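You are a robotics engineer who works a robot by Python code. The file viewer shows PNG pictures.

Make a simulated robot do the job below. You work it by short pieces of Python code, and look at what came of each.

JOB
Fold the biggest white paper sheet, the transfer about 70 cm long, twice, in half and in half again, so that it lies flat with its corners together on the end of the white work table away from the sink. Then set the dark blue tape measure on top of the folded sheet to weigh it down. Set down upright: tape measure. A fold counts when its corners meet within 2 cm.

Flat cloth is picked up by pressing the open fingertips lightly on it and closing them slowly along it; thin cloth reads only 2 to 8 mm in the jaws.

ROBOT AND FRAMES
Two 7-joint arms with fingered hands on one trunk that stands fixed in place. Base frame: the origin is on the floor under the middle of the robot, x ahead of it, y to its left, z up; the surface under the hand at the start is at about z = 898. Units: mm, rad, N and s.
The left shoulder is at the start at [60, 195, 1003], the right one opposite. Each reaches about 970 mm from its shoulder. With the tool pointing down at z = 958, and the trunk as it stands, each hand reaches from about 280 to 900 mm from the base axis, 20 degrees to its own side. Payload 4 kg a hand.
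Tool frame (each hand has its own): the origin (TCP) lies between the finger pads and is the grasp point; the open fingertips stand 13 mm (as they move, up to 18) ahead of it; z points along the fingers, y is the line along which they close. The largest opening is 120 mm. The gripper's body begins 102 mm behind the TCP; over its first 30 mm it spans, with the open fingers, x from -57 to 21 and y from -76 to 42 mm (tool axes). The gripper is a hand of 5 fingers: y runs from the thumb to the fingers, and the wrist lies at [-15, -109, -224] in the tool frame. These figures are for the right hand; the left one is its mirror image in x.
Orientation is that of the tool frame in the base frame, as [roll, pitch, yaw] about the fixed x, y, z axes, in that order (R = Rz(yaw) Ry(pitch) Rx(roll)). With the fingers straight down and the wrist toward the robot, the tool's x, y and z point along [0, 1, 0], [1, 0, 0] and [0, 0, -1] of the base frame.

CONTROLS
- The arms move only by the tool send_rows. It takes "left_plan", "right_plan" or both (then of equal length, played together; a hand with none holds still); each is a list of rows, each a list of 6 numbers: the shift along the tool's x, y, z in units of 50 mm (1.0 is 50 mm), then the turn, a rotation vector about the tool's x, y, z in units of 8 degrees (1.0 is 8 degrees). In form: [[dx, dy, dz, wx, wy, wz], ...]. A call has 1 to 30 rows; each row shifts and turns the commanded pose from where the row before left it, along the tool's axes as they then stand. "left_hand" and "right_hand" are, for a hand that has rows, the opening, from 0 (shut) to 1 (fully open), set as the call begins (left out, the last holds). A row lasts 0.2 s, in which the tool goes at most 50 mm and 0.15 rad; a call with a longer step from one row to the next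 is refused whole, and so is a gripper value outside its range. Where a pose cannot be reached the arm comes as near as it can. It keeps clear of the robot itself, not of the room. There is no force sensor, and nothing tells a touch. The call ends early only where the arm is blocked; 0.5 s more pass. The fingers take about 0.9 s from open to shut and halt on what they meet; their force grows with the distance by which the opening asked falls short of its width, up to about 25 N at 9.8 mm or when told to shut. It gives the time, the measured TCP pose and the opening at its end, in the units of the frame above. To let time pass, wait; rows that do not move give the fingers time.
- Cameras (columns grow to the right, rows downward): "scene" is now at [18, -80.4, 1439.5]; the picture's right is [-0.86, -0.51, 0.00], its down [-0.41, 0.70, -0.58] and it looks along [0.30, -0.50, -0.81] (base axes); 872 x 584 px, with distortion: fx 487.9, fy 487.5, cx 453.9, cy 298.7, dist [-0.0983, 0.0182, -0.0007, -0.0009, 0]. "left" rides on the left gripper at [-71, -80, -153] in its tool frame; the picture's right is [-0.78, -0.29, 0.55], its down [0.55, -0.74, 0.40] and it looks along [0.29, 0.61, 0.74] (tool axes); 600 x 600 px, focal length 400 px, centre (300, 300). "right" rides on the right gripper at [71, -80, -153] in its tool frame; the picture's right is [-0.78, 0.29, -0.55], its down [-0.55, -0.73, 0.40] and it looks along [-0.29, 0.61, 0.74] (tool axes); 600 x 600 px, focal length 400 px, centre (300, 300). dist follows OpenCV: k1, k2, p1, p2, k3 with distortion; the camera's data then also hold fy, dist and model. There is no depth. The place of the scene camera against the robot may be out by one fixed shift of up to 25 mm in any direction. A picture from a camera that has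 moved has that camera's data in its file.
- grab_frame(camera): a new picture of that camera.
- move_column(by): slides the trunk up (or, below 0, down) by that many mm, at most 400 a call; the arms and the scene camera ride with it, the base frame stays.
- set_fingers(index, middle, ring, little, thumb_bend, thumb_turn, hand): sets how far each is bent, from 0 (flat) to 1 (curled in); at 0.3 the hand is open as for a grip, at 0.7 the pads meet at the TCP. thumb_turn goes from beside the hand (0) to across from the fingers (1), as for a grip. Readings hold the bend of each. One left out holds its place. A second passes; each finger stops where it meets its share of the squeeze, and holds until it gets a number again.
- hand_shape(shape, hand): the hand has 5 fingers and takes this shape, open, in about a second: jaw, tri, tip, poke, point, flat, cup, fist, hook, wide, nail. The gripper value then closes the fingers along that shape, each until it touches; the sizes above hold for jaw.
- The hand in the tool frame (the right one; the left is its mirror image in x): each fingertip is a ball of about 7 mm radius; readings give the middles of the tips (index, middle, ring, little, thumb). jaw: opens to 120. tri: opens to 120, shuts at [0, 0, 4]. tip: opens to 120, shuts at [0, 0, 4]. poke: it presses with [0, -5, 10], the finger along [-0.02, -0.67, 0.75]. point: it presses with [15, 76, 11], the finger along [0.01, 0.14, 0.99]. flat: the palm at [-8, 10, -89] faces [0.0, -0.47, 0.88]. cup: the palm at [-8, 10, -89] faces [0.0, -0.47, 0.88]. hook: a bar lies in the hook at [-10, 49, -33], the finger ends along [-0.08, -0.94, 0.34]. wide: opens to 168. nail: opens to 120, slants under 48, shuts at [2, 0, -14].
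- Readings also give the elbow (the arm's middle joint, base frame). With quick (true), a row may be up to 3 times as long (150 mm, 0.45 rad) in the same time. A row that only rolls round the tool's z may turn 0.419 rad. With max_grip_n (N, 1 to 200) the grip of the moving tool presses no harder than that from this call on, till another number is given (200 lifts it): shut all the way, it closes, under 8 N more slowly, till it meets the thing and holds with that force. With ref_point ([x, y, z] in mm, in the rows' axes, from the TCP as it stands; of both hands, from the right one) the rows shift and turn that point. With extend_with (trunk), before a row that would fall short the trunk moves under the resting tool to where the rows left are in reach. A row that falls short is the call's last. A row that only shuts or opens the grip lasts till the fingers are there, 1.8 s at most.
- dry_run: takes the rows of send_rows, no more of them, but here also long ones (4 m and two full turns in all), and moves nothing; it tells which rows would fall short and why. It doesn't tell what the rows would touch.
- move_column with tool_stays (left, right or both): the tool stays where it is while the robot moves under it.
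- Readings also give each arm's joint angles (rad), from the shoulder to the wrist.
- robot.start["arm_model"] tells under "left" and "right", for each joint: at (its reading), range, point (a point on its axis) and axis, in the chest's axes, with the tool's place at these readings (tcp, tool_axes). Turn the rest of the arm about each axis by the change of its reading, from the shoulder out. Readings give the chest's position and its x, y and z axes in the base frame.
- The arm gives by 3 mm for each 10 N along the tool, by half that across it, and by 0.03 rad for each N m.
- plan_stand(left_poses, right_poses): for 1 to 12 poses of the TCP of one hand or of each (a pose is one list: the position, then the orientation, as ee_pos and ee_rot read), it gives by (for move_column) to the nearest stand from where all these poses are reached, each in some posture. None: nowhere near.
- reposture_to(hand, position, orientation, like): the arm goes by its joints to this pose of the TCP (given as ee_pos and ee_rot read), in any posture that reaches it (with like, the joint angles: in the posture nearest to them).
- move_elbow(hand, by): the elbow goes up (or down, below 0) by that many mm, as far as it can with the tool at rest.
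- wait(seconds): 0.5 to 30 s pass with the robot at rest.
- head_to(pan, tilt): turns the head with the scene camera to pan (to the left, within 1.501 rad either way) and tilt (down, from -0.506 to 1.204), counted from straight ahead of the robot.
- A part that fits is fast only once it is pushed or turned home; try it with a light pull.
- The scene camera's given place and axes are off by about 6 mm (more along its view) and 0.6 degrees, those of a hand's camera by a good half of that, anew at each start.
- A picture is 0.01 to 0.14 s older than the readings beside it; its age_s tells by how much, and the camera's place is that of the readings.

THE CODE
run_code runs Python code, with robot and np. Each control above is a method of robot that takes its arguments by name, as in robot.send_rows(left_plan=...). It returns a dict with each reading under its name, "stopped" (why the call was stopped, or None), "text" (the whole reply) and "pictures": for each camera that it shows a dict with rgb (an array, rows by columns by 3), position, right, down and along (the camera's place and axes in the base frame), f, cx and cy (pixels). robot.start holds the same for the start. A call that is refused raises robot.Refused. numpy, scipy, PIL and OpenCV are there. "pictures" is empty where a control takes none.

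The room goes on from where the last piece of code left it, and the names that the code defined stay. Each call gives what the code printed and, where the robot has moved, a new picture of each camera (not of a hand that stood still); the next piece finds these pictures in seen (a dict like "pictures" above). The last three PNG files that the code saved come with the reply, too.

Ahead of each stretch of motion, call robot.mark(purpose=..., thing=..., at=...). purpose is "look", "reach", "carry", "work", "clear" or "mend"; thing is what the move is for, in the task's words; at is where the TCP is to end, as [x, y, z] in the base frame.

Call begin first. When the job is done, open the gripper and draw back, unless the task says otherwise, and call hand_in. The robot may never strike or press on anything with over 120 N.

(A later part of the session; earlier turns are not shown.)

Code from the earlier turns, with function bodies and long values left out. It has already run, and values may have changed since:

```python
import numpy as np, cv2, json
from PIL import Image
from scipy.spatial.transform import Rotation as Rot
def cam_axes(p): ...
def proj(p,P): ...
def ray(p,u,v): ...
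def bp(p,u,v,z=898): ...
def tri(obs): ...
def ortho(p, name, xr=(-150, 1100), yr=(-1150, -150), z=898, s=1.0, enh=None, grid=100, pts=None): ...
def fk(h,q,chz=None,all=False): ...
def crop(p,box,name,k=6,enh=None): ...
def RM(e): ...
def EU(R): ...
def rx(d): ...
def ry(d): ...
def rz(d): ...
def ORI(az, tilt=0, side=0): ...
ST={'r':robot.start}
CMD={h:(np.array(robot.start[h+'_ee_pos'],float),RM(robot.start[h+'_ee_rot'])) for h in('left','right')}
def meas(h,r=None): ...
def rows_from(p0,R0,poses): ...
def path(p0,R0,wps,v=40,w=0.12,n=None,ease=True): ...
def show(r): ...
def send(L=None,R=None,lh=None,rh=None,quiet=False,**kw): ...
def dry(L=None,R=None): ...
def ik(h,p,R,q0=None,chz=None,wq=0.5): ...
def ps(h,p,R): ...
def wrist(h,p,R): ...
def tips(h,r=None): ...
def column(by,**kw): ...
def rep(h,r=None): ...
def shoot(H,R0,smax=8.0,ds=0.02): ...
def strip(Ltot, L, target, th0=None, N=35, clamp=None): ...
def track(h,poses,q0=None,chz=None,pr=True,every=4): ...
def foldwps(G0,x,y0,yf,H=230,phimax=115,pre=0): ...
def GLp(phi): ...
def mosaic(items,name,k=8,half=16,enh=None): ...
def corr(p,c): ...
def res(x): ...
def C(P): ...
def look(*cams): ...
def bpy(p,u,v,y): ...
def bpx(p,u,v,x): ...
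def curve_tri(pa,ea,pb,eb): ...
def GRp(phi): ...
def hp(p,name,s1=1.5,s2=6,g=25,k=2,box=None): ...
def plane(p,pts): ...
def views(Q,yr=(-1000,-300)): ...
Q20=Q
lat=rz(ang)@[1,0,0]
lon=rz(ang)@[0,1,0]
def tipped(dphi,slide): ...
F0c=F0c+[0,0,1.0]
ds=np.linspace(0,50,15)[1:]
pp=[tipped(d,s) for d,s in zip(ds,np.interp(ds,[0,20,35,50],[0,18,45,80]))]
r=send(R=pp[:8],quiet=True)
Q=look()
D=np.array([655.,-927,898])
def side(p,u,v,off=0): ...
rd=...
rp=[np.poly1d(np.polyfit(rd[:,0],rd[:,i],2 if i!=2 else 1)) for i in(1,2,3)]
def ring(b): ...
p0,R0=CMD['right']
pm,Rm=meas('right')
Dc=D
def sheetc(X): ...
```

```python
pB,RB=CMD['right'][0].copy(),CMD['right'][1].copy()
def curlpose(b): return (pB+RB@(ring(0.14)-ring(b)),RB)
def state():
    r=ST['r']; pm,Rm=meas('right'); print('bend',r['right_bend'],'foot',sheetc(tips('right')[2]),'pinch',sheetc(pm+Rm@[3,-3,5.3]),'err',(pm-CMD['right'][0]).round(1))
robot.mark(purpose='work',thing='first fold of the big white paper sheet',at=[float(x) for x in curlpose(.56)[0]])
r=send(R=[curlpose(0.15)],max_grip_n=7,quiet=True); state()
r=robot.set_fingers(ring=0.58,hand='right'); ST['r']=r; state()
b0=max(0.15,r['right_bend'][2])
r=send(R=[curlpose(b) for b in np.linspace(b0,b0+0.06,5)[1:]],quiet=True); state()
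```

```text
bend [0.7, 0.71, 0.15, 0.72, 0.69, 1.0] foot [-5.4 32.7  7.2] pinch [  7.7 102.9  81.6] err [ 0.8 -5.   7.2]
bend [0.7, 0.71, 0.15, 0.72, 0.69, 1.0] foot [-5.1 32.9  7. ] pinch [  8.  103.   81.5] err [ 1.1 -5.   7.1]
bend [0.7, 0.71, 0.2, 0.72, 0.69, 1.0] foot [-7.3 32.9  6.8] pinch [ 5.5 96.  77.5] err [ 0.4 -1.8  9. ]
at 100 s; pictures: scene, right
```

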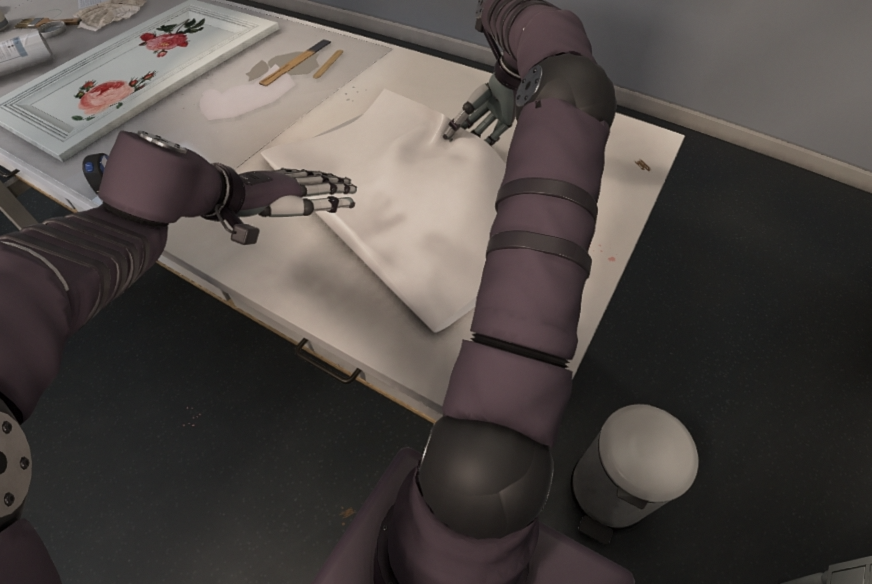

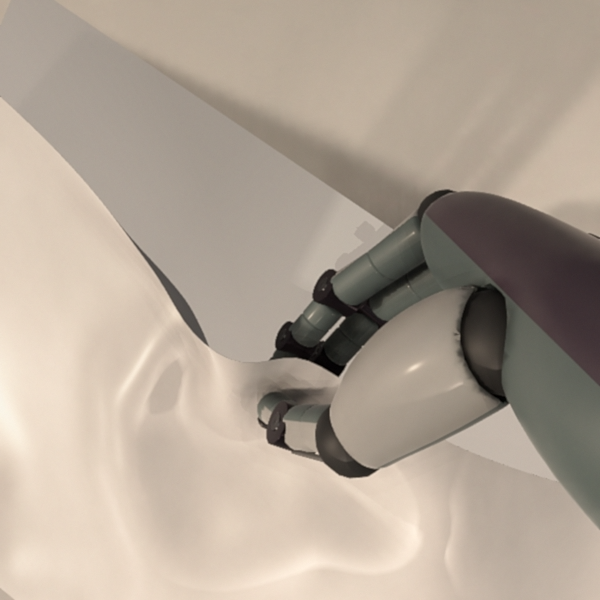

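```python
r=send(R=[curlpose(b) for b in np.linspace(0.21,0.31,8)[1:]],quiet=True); state()
if abs(sheetc(tips('right')[2])[1]-32)<6:
    r=send(R=[curlpose(b) for b in np.linspace(0.31,0.42,9)[1:]],quiet=True); state()
Q=look(); Q22=Q; views(Q)
```

```text
bend [0.7, 0.71, 0.29, 0.72, 0.69, 1.0] foot [-6.5 30.3  6.5] pinch [ 5.  79.9 66.7] err [-0.5 -2.6  8.7]
bend [0.7, 0.71, 0.4, 0.72, 0.69, 1.0] foot [-7.1 28.   7.1] pinch [ 6.4 66.1 54.3] err [-0.7 -1.7  9.1]
at 104 s; pictures: scene, right, o_r.png, o_s.png, c1.png
```

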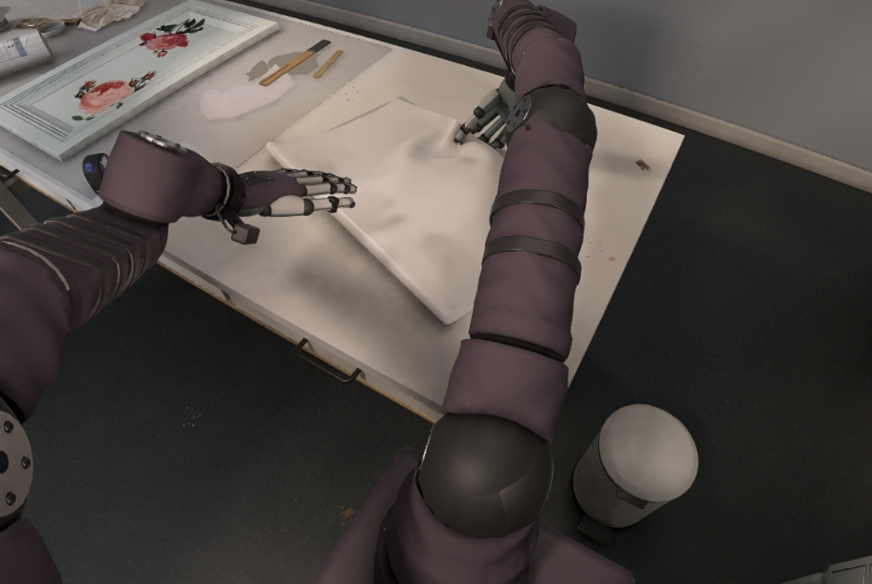

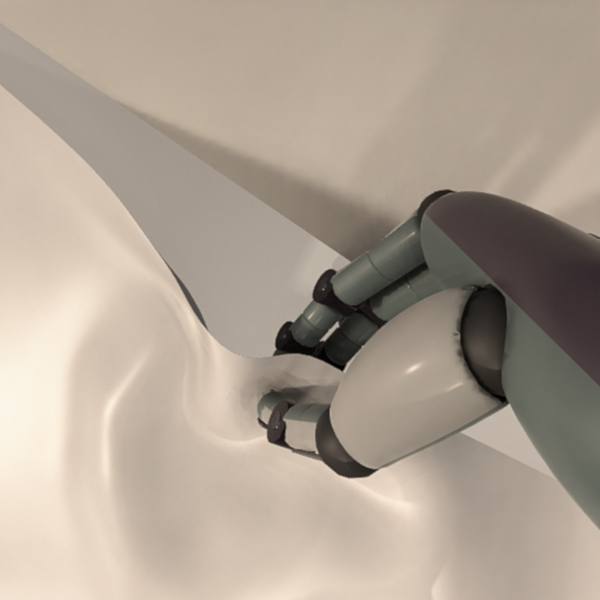

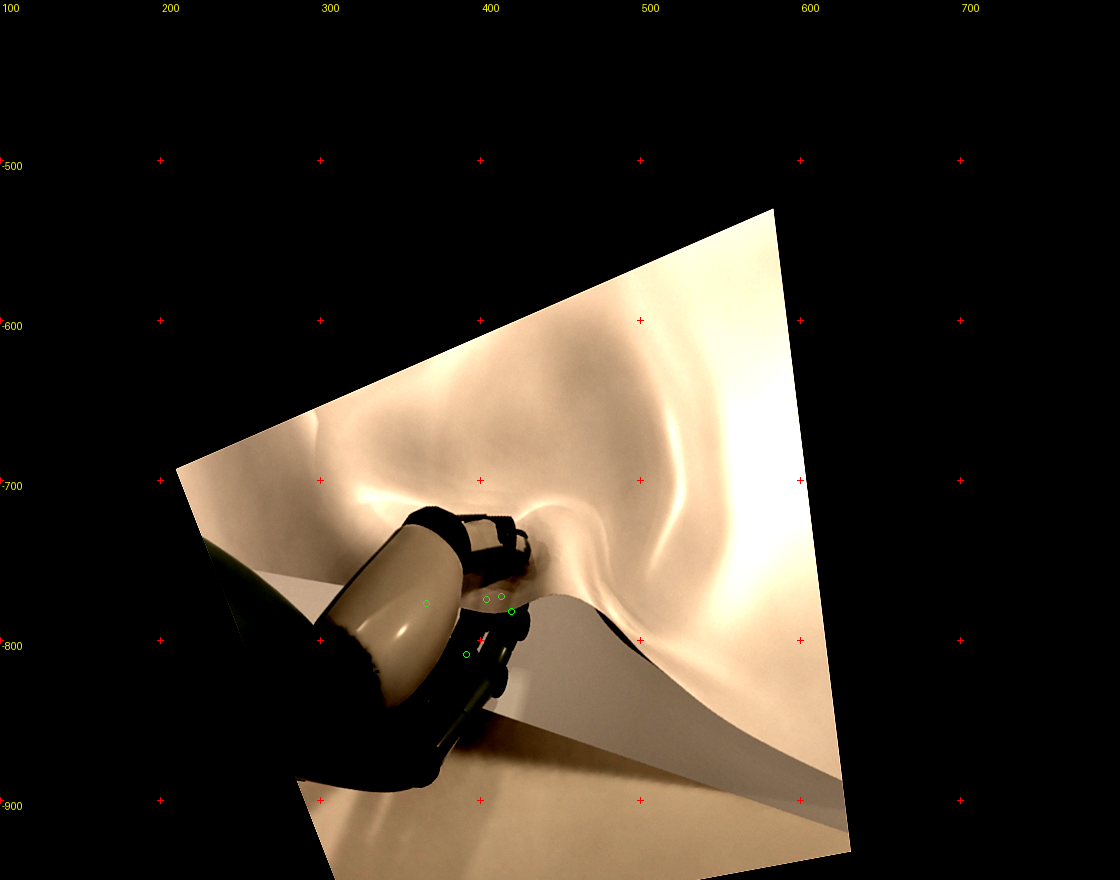

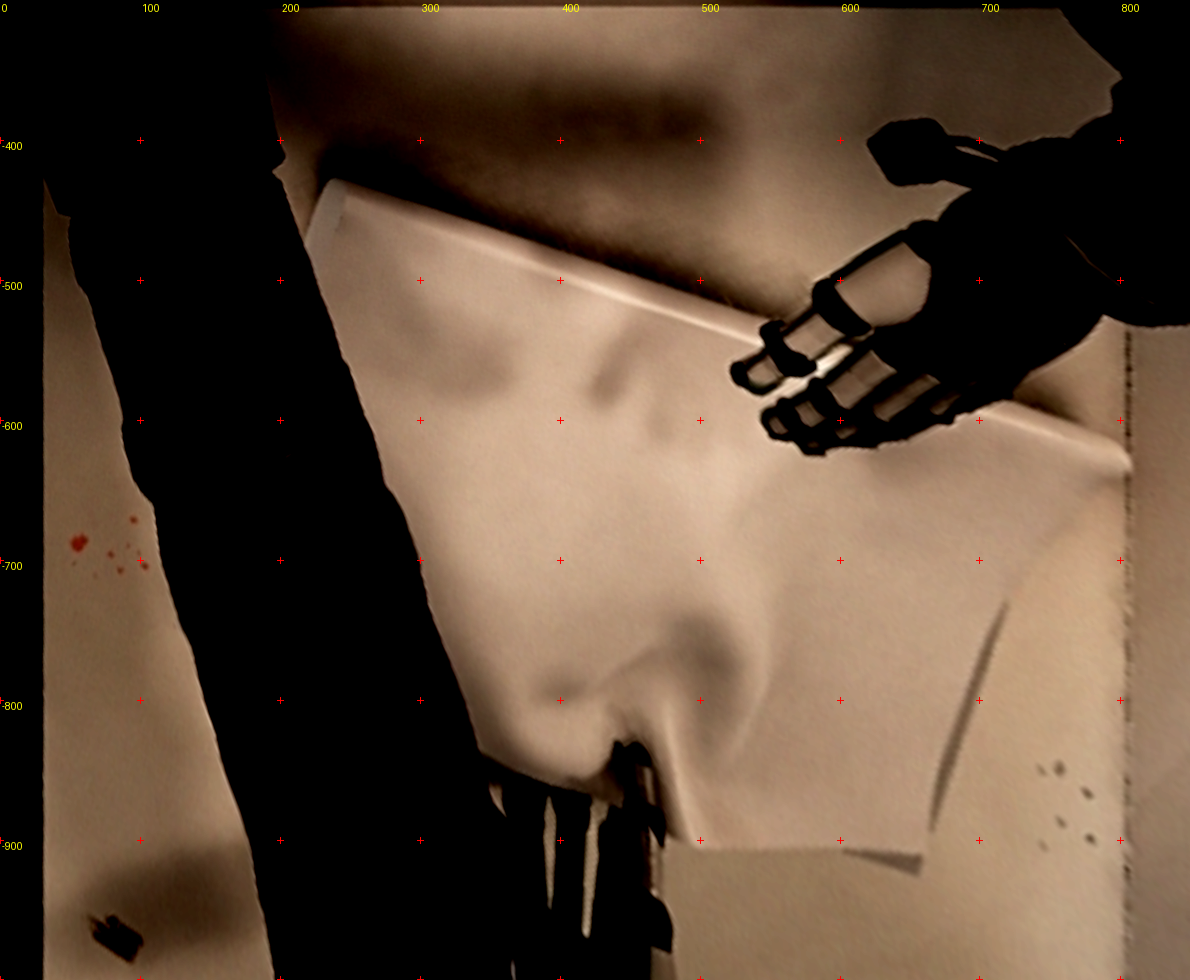

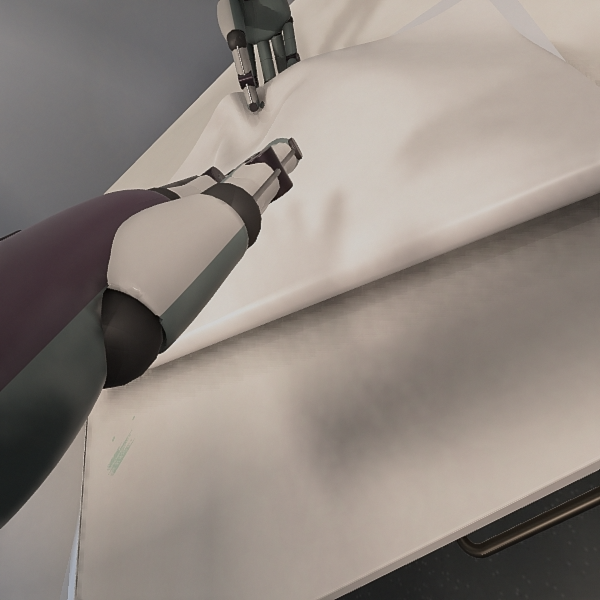

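```python
r=send(R=[(curlpose(b)[0]+[0,0,1.0],RB) for b in np.linspace(0.42,0.56,11)[1:]],quiet=True); state()
Q=look(); Q23=Q; views(Q)
crop(Q['scene'],(240,70,520,350),'c1.png',4,enh=(110,220))
```

```text
bend [0.7, 0.71, 0.56, 0.72, 0.7, 1.0] foot [-9.4 23.3 13. ] pinch [10.8 47.3 40.6] err [-2.7 -4.6 12.5]
at 107 s; pictures: scene, right, o_r.png, o_s.png, c1.png
```

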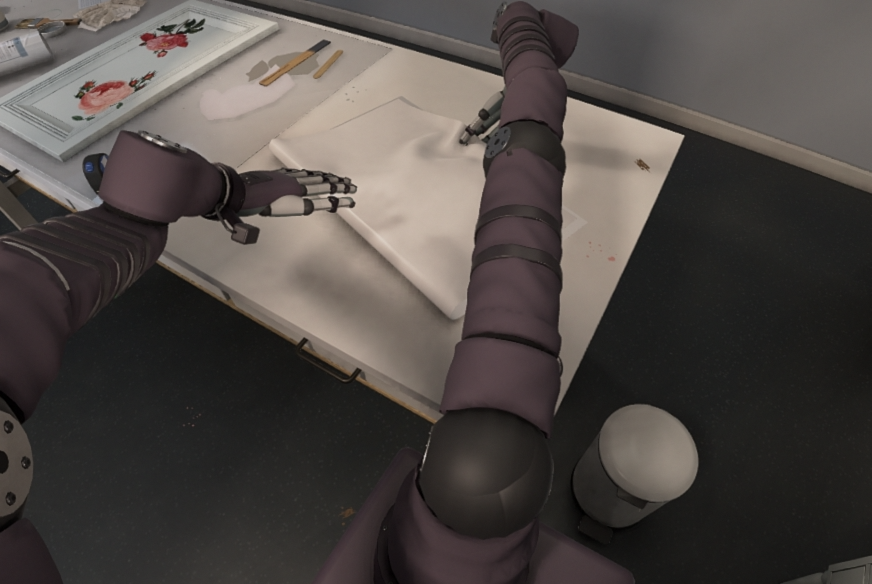

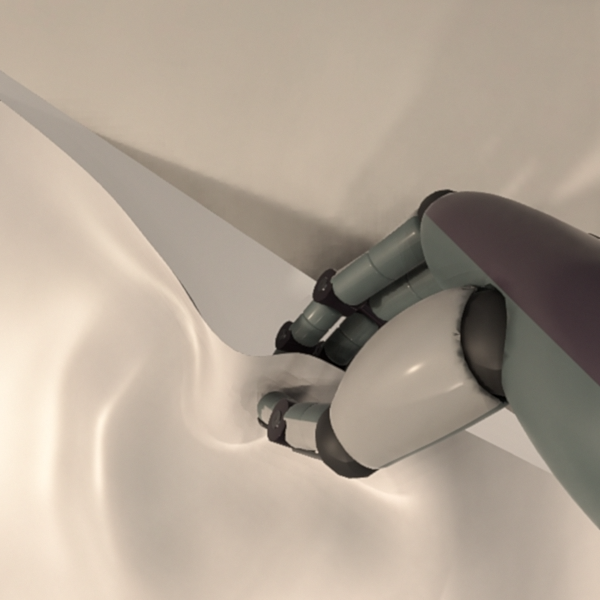

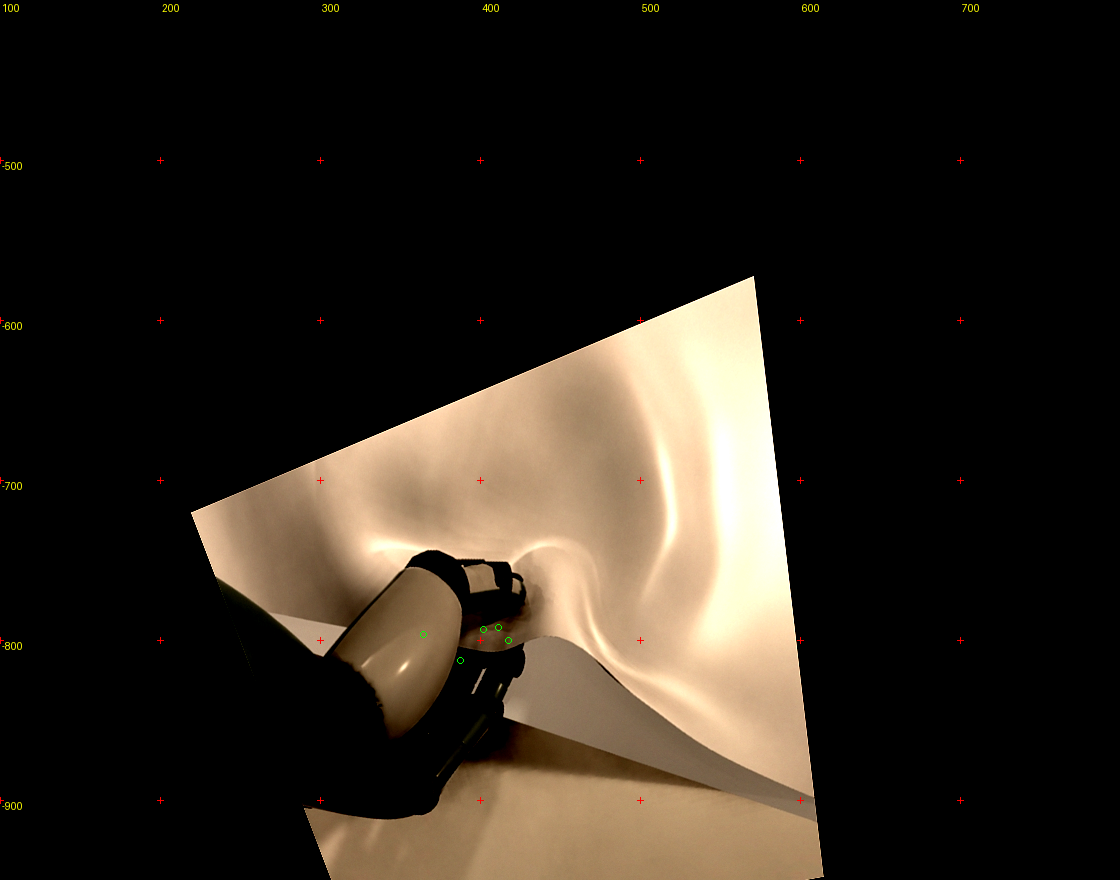

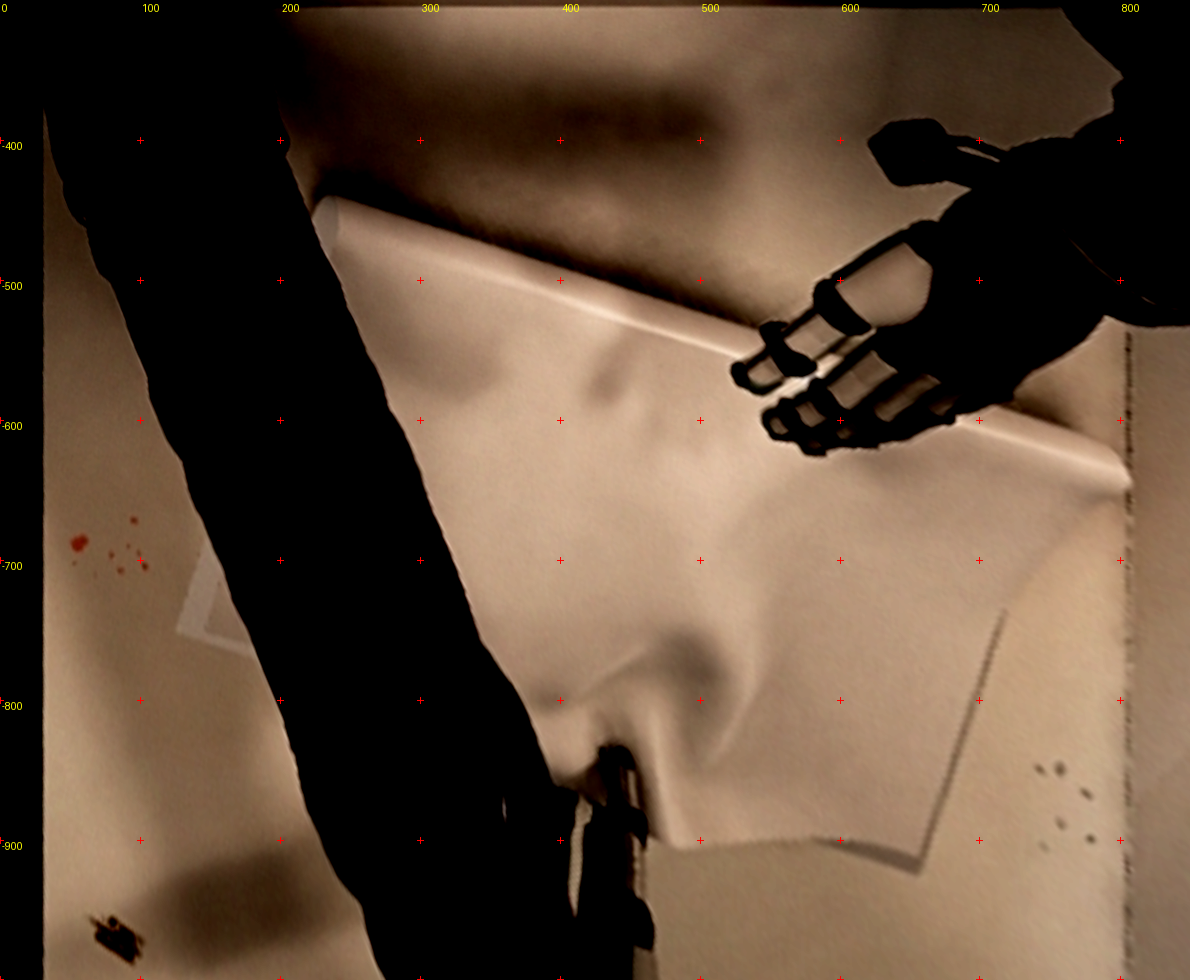

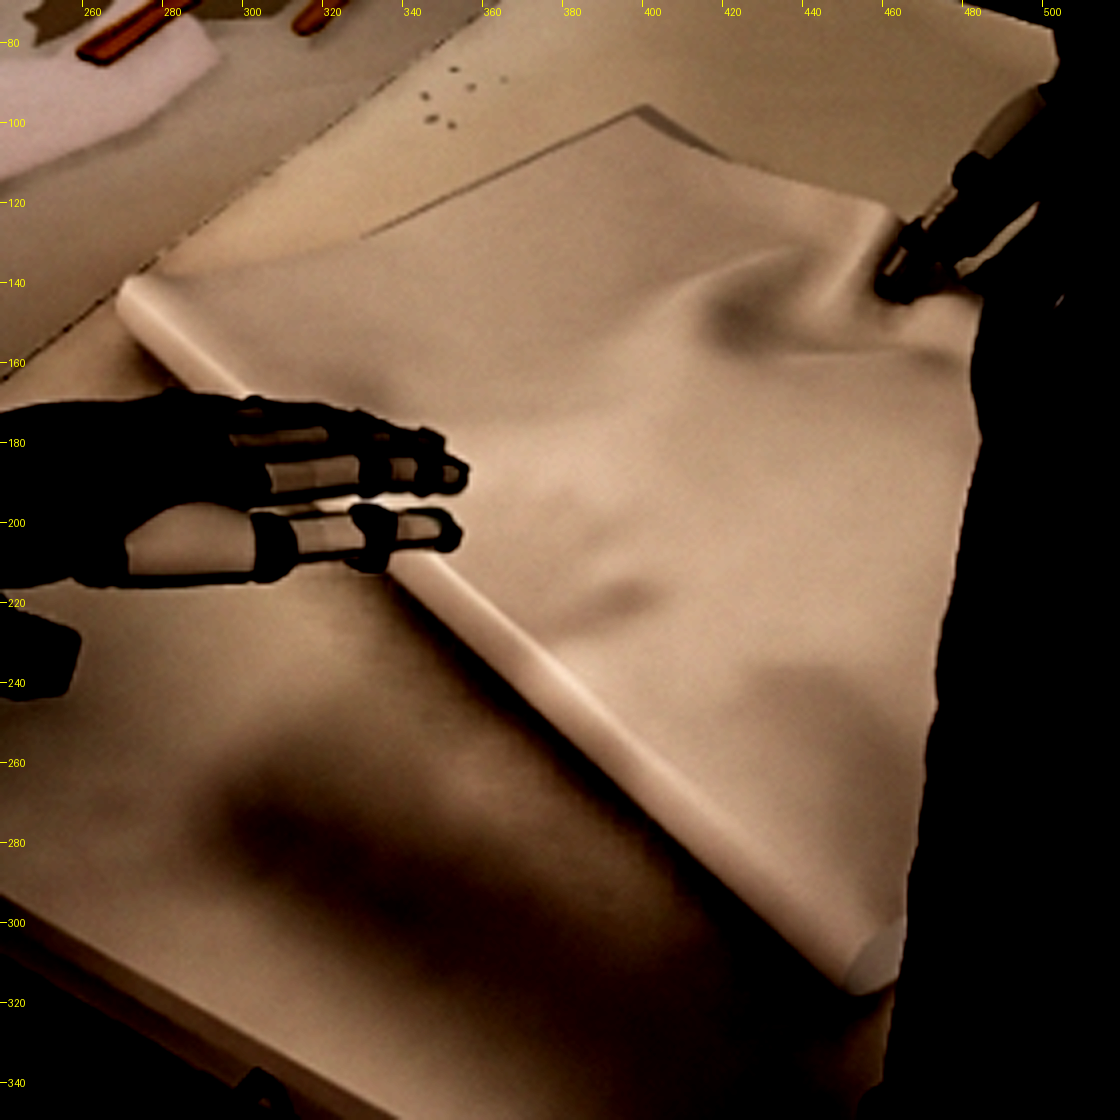

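```python
print([side(Q['scene'],u,v) for u,v in[(274,152),(269,146),(270,141),(274,138.5),(285,138),(300,136),(330,128)]])
print([side(Q['scene'],u,v,560) for u,v in[(463,315),(455,318),(451,315),(452,309),(457,303),(465,299)]])
print(ST['r']['text'])
crop(Q['scene'],(420,280,480,330),'c2.png',16,enh=(90,210))
crop(Q['scene'],(255,120,345,180),'c3.png',12,enh=(110,220))
Image.fromarray(Q['left']['rgb']).save('c1.png')
```

```text
[array([338.,   8.]), array([344.,  26.]), array([338.,  36.]), array([328.,  37.]), array([306.,  27.]), array([273.,  16.]), array([200.,   1.])]
[array([311.,  -1.]), array([328.,   7.]), array([337.,  24.]), array([335.,  38.]), array([325.,  45.]), array([308.,  40.])]
clock: 107.1
left_ee_pos: [449.0, -364.3, 1013.5]
left_ee_rot: [3.086, 0.0, -0.049]
left_width: 0.0
left_shape: flat
left_bend: [0.0, 0.0, 0.0, 0.0, 0.34, 0.0]
left_fingertips: [[-11.9, 117.0, -26.5], [10.9, 129.1, -19.8], [33.2, 118.9, -24.7], [56.6, 94.5, -39.7], [-47.7, 75.4, -53.1]]
left_joint angles: [-1.028, 0.977, -0.4, 1.484, -2.149, -0.719, 1.587]
left_elbow: [232.1, 10.4, 1358.9]
right_ee_pos: [409.5, -801.0, 939.5]
right_ee_rot: [-2.221, -0.307, -0.409]
right_width: 0.0
right_shape: fingers
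right_bend: [0.7, 0.71, 0.56, 0.72, 0.7, 1.0]
right_fingertips: [[5.6, 3.0, 7.3], [-11.0, -0.2, 4.6], [-22.6, 29.1, -2.5], [-42.8, 2.4, -15.2], [-0.1, -9.1, 4.4]]
right_joint angles: [1.239, 1.014, 0.62, 0.37, -0.311, 1.442, 0.864]
right_elbow: [182.8, -523.9, 1163.4]
right joints allow a turn about the tool's z of: [0.0, -1.047]
trunk travel left (down, up): [-535.0, 55.0]
chest position: [-0.5, -2.4, 1112.5]
chest axes: [[1.0, -0.0002, -0.0003], [0.0002, 1.0, 0.0011], [0.0003, -0.0011, 1.0]]
head pan, tilt: [-1.037, 0.946]
at 107 s; pictures: c2.png, c3.png, c1.png
```

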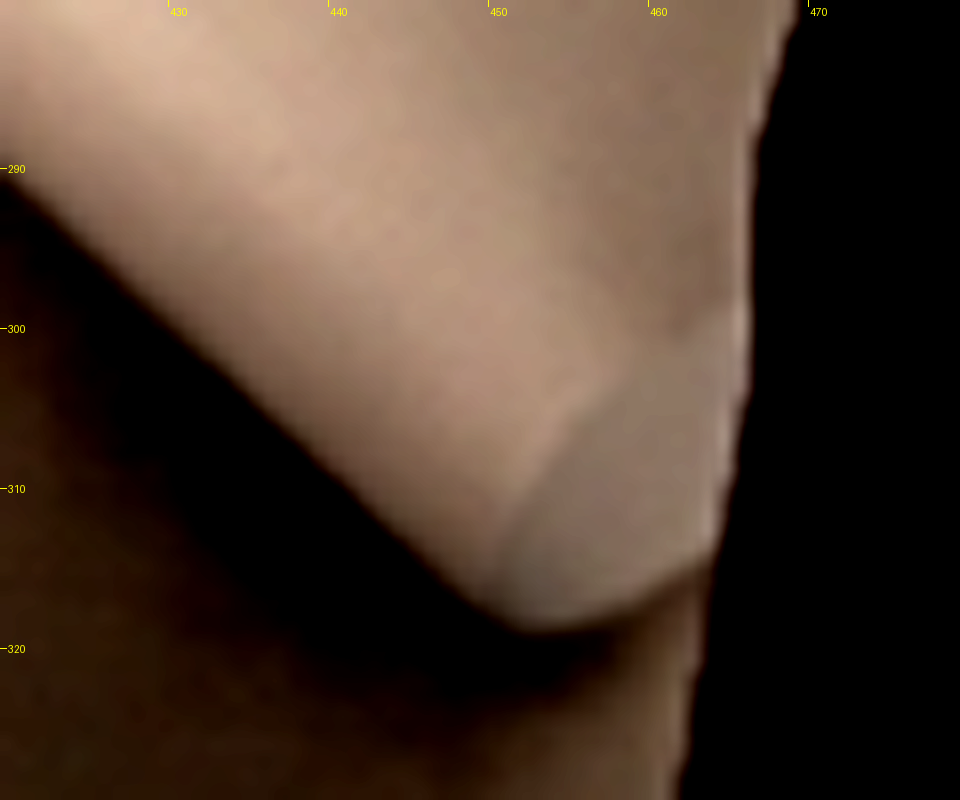

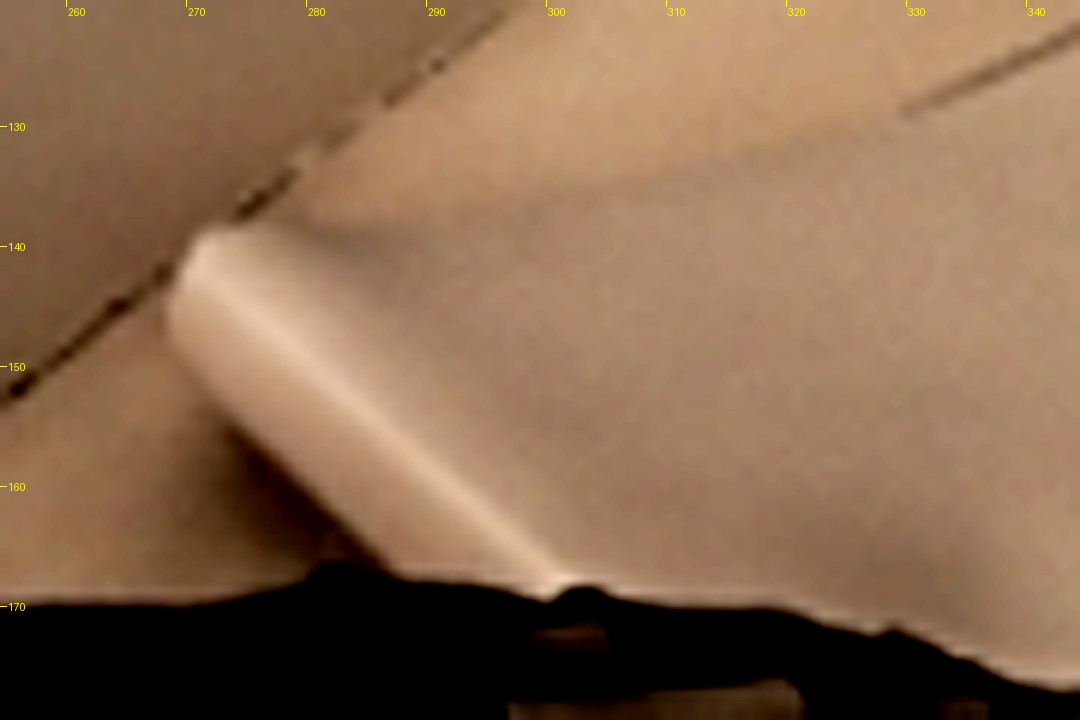

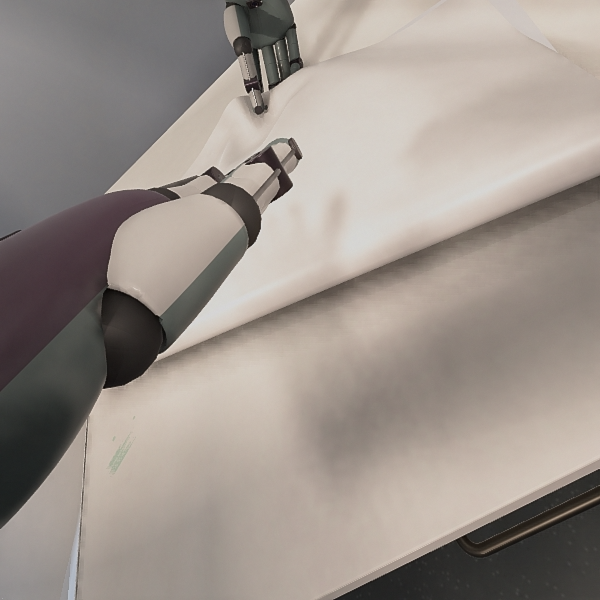

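```python
def W(la,lo,h): return np.array([*(Dc+lat*(la-280)+lon*lo)[:2],899+h])
RLf=ORI(-98,20); mt=np.array(ST['r']['left_fingertips'][1])
def lpose(X,R=None): R=RLf if R is None else R; return (np.array(X)-R@mt-[0,0,3.5],R)
l=path(*CMD['left'],[lpose(W(0,316,65))],v=30)+[lpose(W(0,316,h)) for h in(50,38,27,18,11)]
print(dry(L=l+[lpose(W(0,316,4))]))
robot.mark(purpose='work',thing='first fold of the big white paper sheet',at=[float(x) for x in l[-1][0]])
r=send(L=l,quiet=True); rep('left'); print([sheetc(t) for t in tips('left')])
r=send(L=[lpose(W(0,316,7)),lpose(W(0,316,4.5))],quiet=True); rep('left'); state()
Q=look(); Q24=Q; views(Q)
crop(Q['scene'],(240,70,620,350),'c1.png',3,enh=(110,220))
```

```text
every row is in reach
left fingertips at the last pose, as now bent (base frame): [[469.0, -521.0, 904.0], [490.0, -538.0, 902.0], [513.0, -530.0, 904.0], [541.0, -504.0, 909.0], [441.0, -469.0, 915.0]]
left [ 494.9 -423.7  848. ] err [ 0.  -0.2  4.3] w 0.0 tipz [913.  910.4 910.7 917.7 923.7] tool [[-11.9, 117.0, -26.5], [10.8, 127.9, -19.8], [-47.7, 75.4, -53.1]]
[array([-24.8, 325.2,  14. ]), array([-2.00e-01,  3.17e+02,  1.14e+01]), array([ 19.2, 330.9,  11.7]), array([ 37.9, 362.9,  18.7]), array([-68.8, 366. ,  24.7])]
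left [ 494.4 -422.5  842.4] err [-0.5  1.   5.2] w 0.0 tipz [908.  907.6 908.  912.6 918.3] tool [[-11.9, 117.0, -26.5], [11.0, 129.0, -21.6], [-47.7, 75.4, -53.1]]
bend [0.7, 0.71, 0.63, 0.72, 0.7, 1.0] foot [-9.4 26.6 14.8] pinch [13.5 46.7 35.8] err [-0.3 -6.1  7.6]
at 111 s; pictures: scene, right, left, o_r.png, o_s.png, c1.png
```

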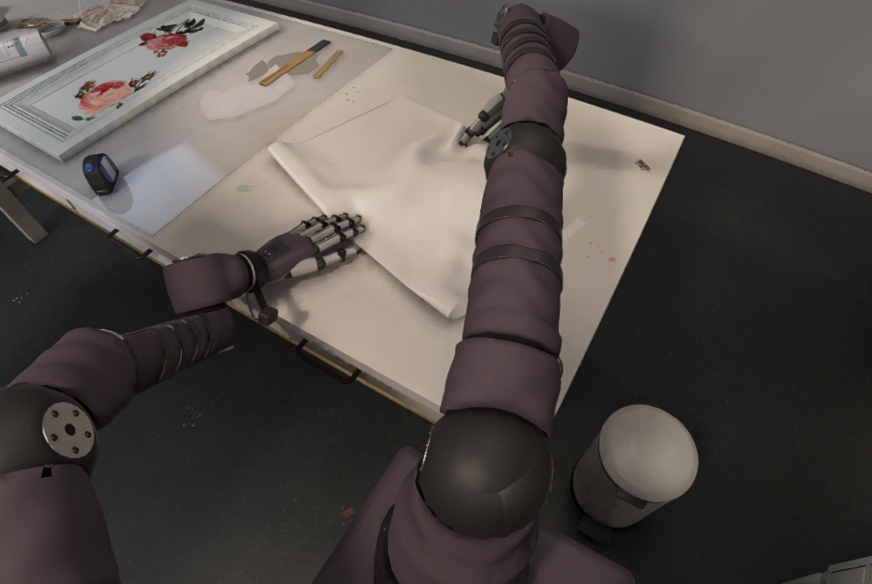

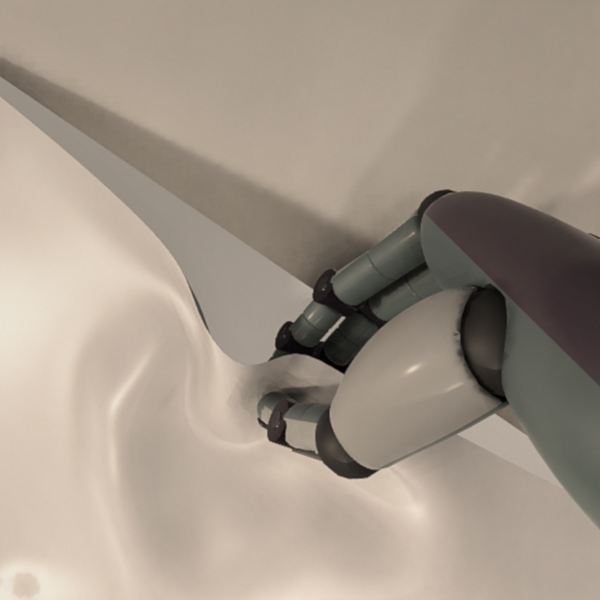

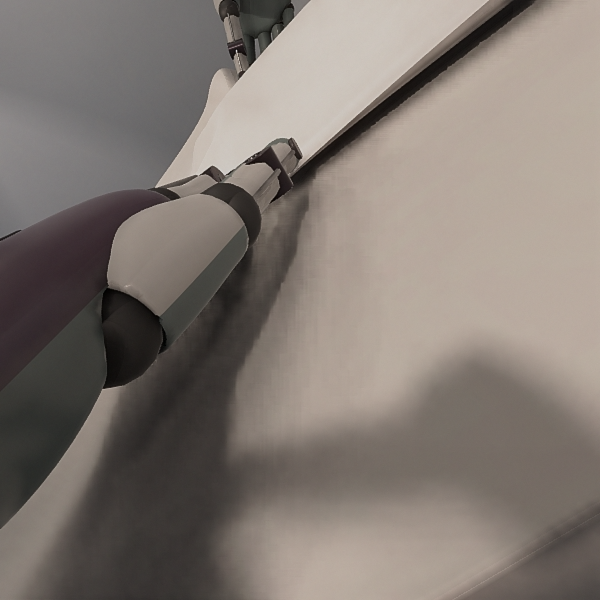

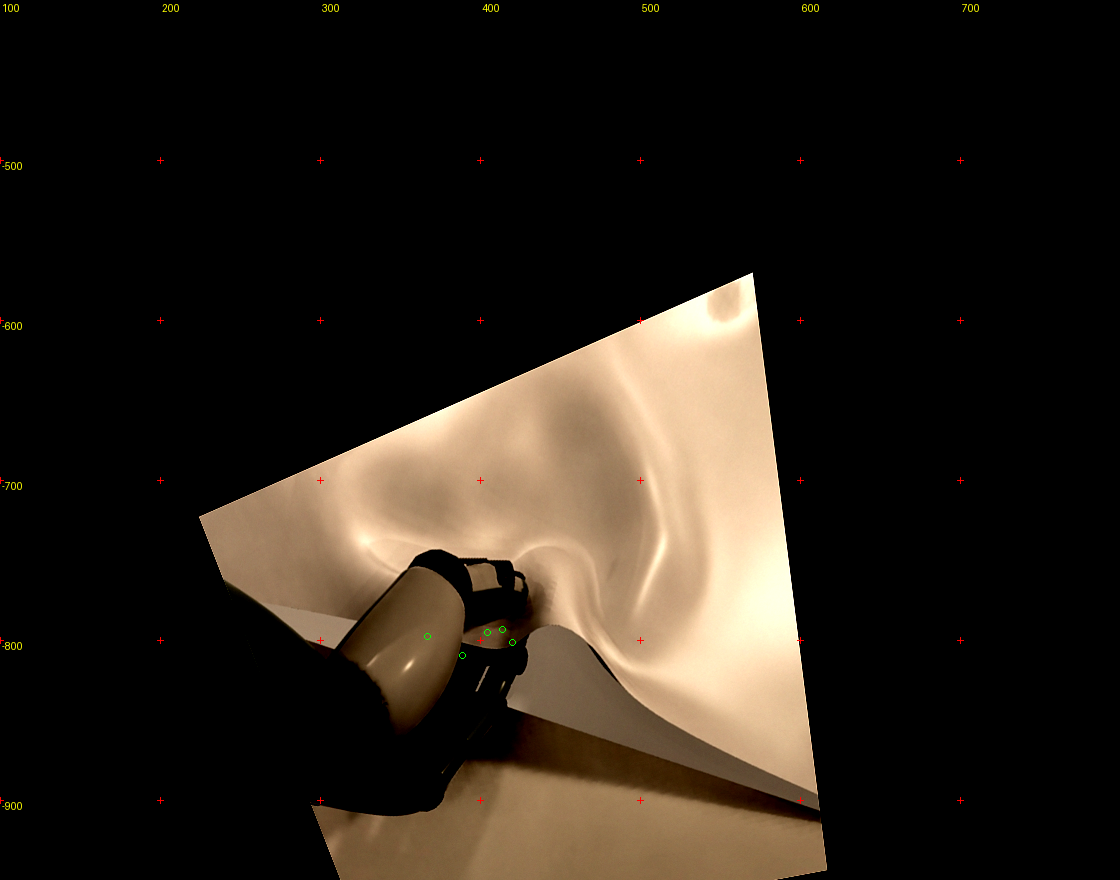

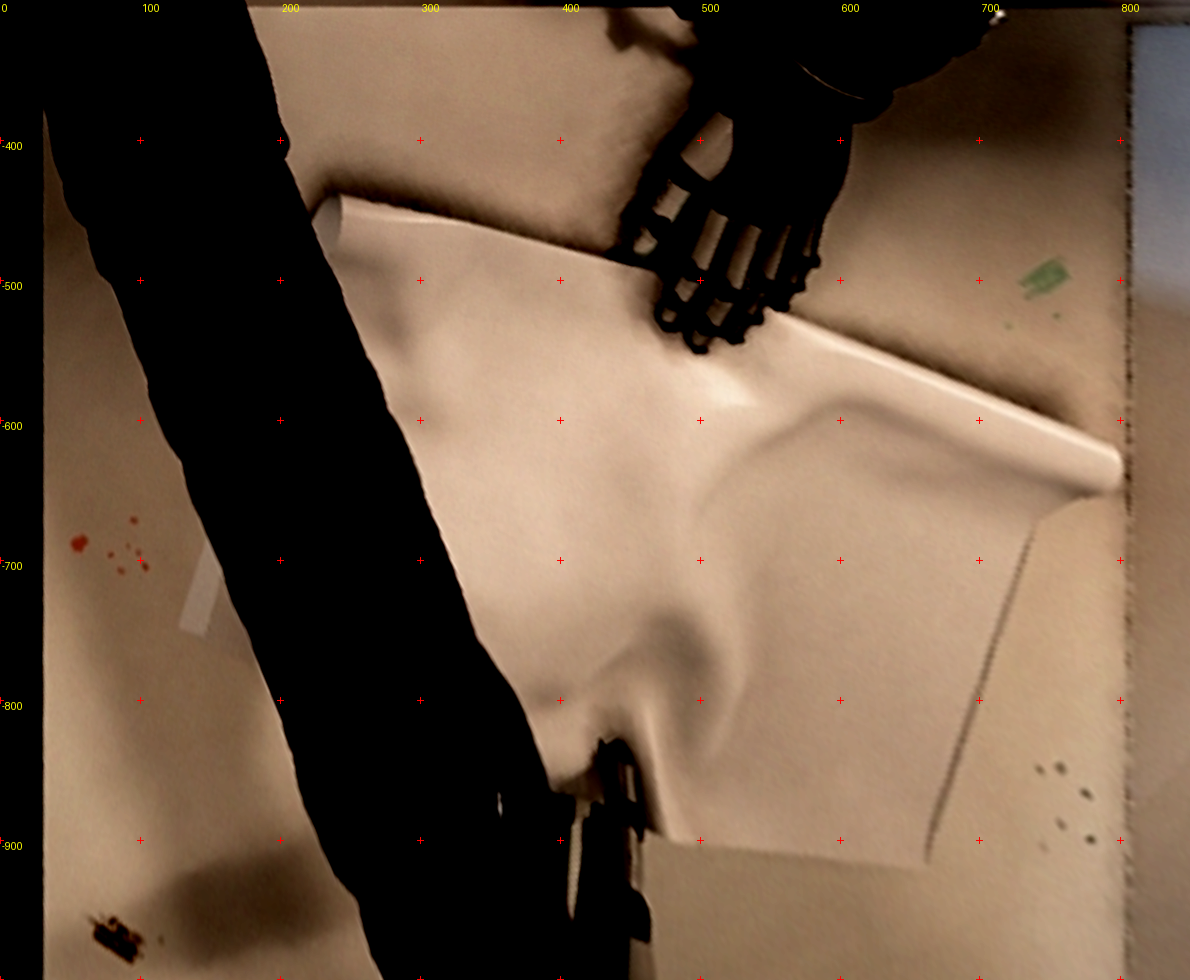

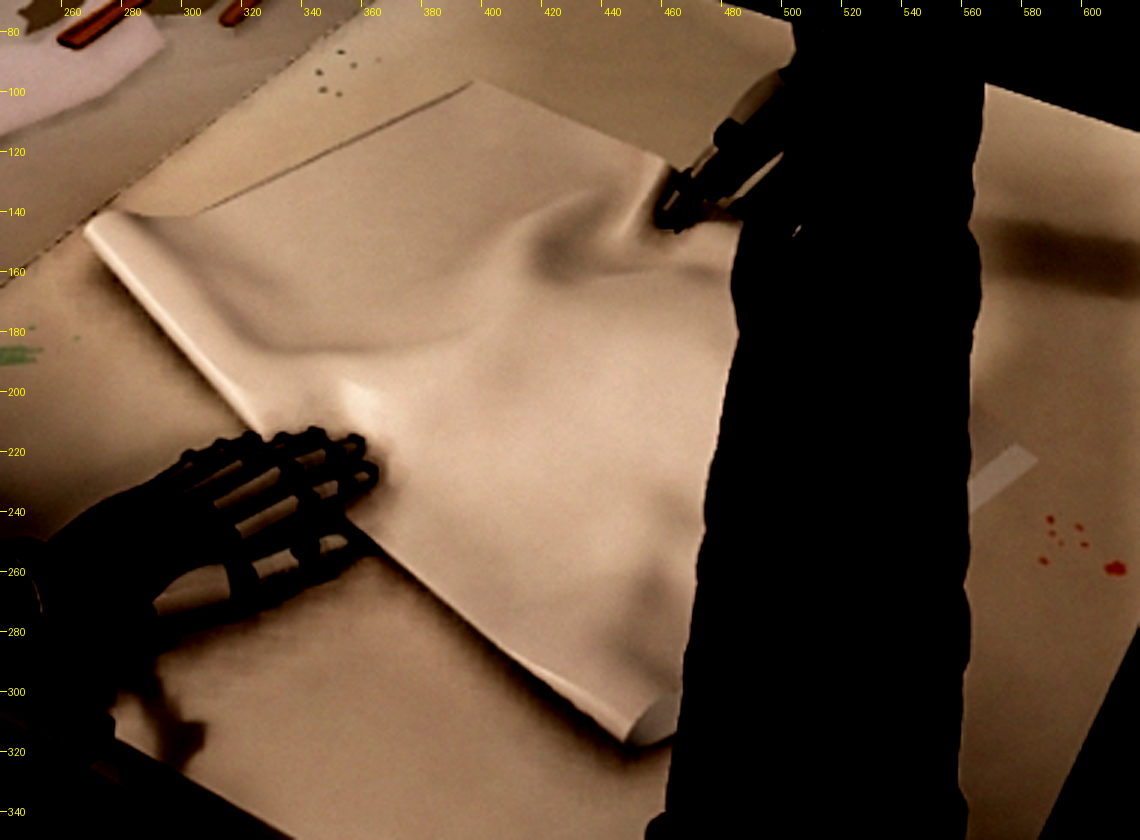

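```python
p0,R0=CMD['right']
def untip(d): return Rot.from_rotvec(-lat*np.radians(d)).as_matrix()@R0
robot.mark(purpose='clear',thing='edge of the big white paper sheet',at=[420,-830,1030])
r=send(R=[(p0+[0,0,12],untip(5))],quiet=True)
b=path(*CMD['right'],[(p0-lon*15+[0,0,17],untip(16)),(p0-lon*50+[0,0,30],untip(32)),(p0-lon*50+[10,0,100],untip(45))],v=22,w=.09)
print(dry(R=b))
r=send(R=b,rh=0.4,max_grip_n=25)
Q=look(); Q25=Q; views(Q)
crop(Q['scene'],(240,70,620,350),'c1.png',3,enh=(110,220))
```

```text
every row is in reach
right fingertips at the last pose, as now bent (base frame): [[416.0, -847.0, 1025.0], [399.0, -841.0, 1022.0], [382.0, -862.0, 1024.0], [362.0, -841.0, 1032.0], [410.0, -833.0, 1027.0]]
left [ 494.4 -422.8  841.2] [ 2.782e+00 -2.000e-03 -1.380e-01] w 0.0 err [-0.5  0.7  4. ] 0.6 q [-0.66  1.39 -0.01  1.28 -1.77 -0.6   0.89] elb [ 338.   -0. 1210.]
right [ 408.1 -842.7 1029.2] [-3.01  -0.287 -0.157] w 48.2 err [1.8 1.1 2.2] 0.3 q [ 0.94  0.44  0.    1.27 -0.58  0.63  1.16] elb [ 167. -440. 1343.]
clock 116.0 chest [1.8, -1.8, 1110.2] stopped None
at 116 s; pictures: scene, right, o_r.png, o_s.png, c1.png
```

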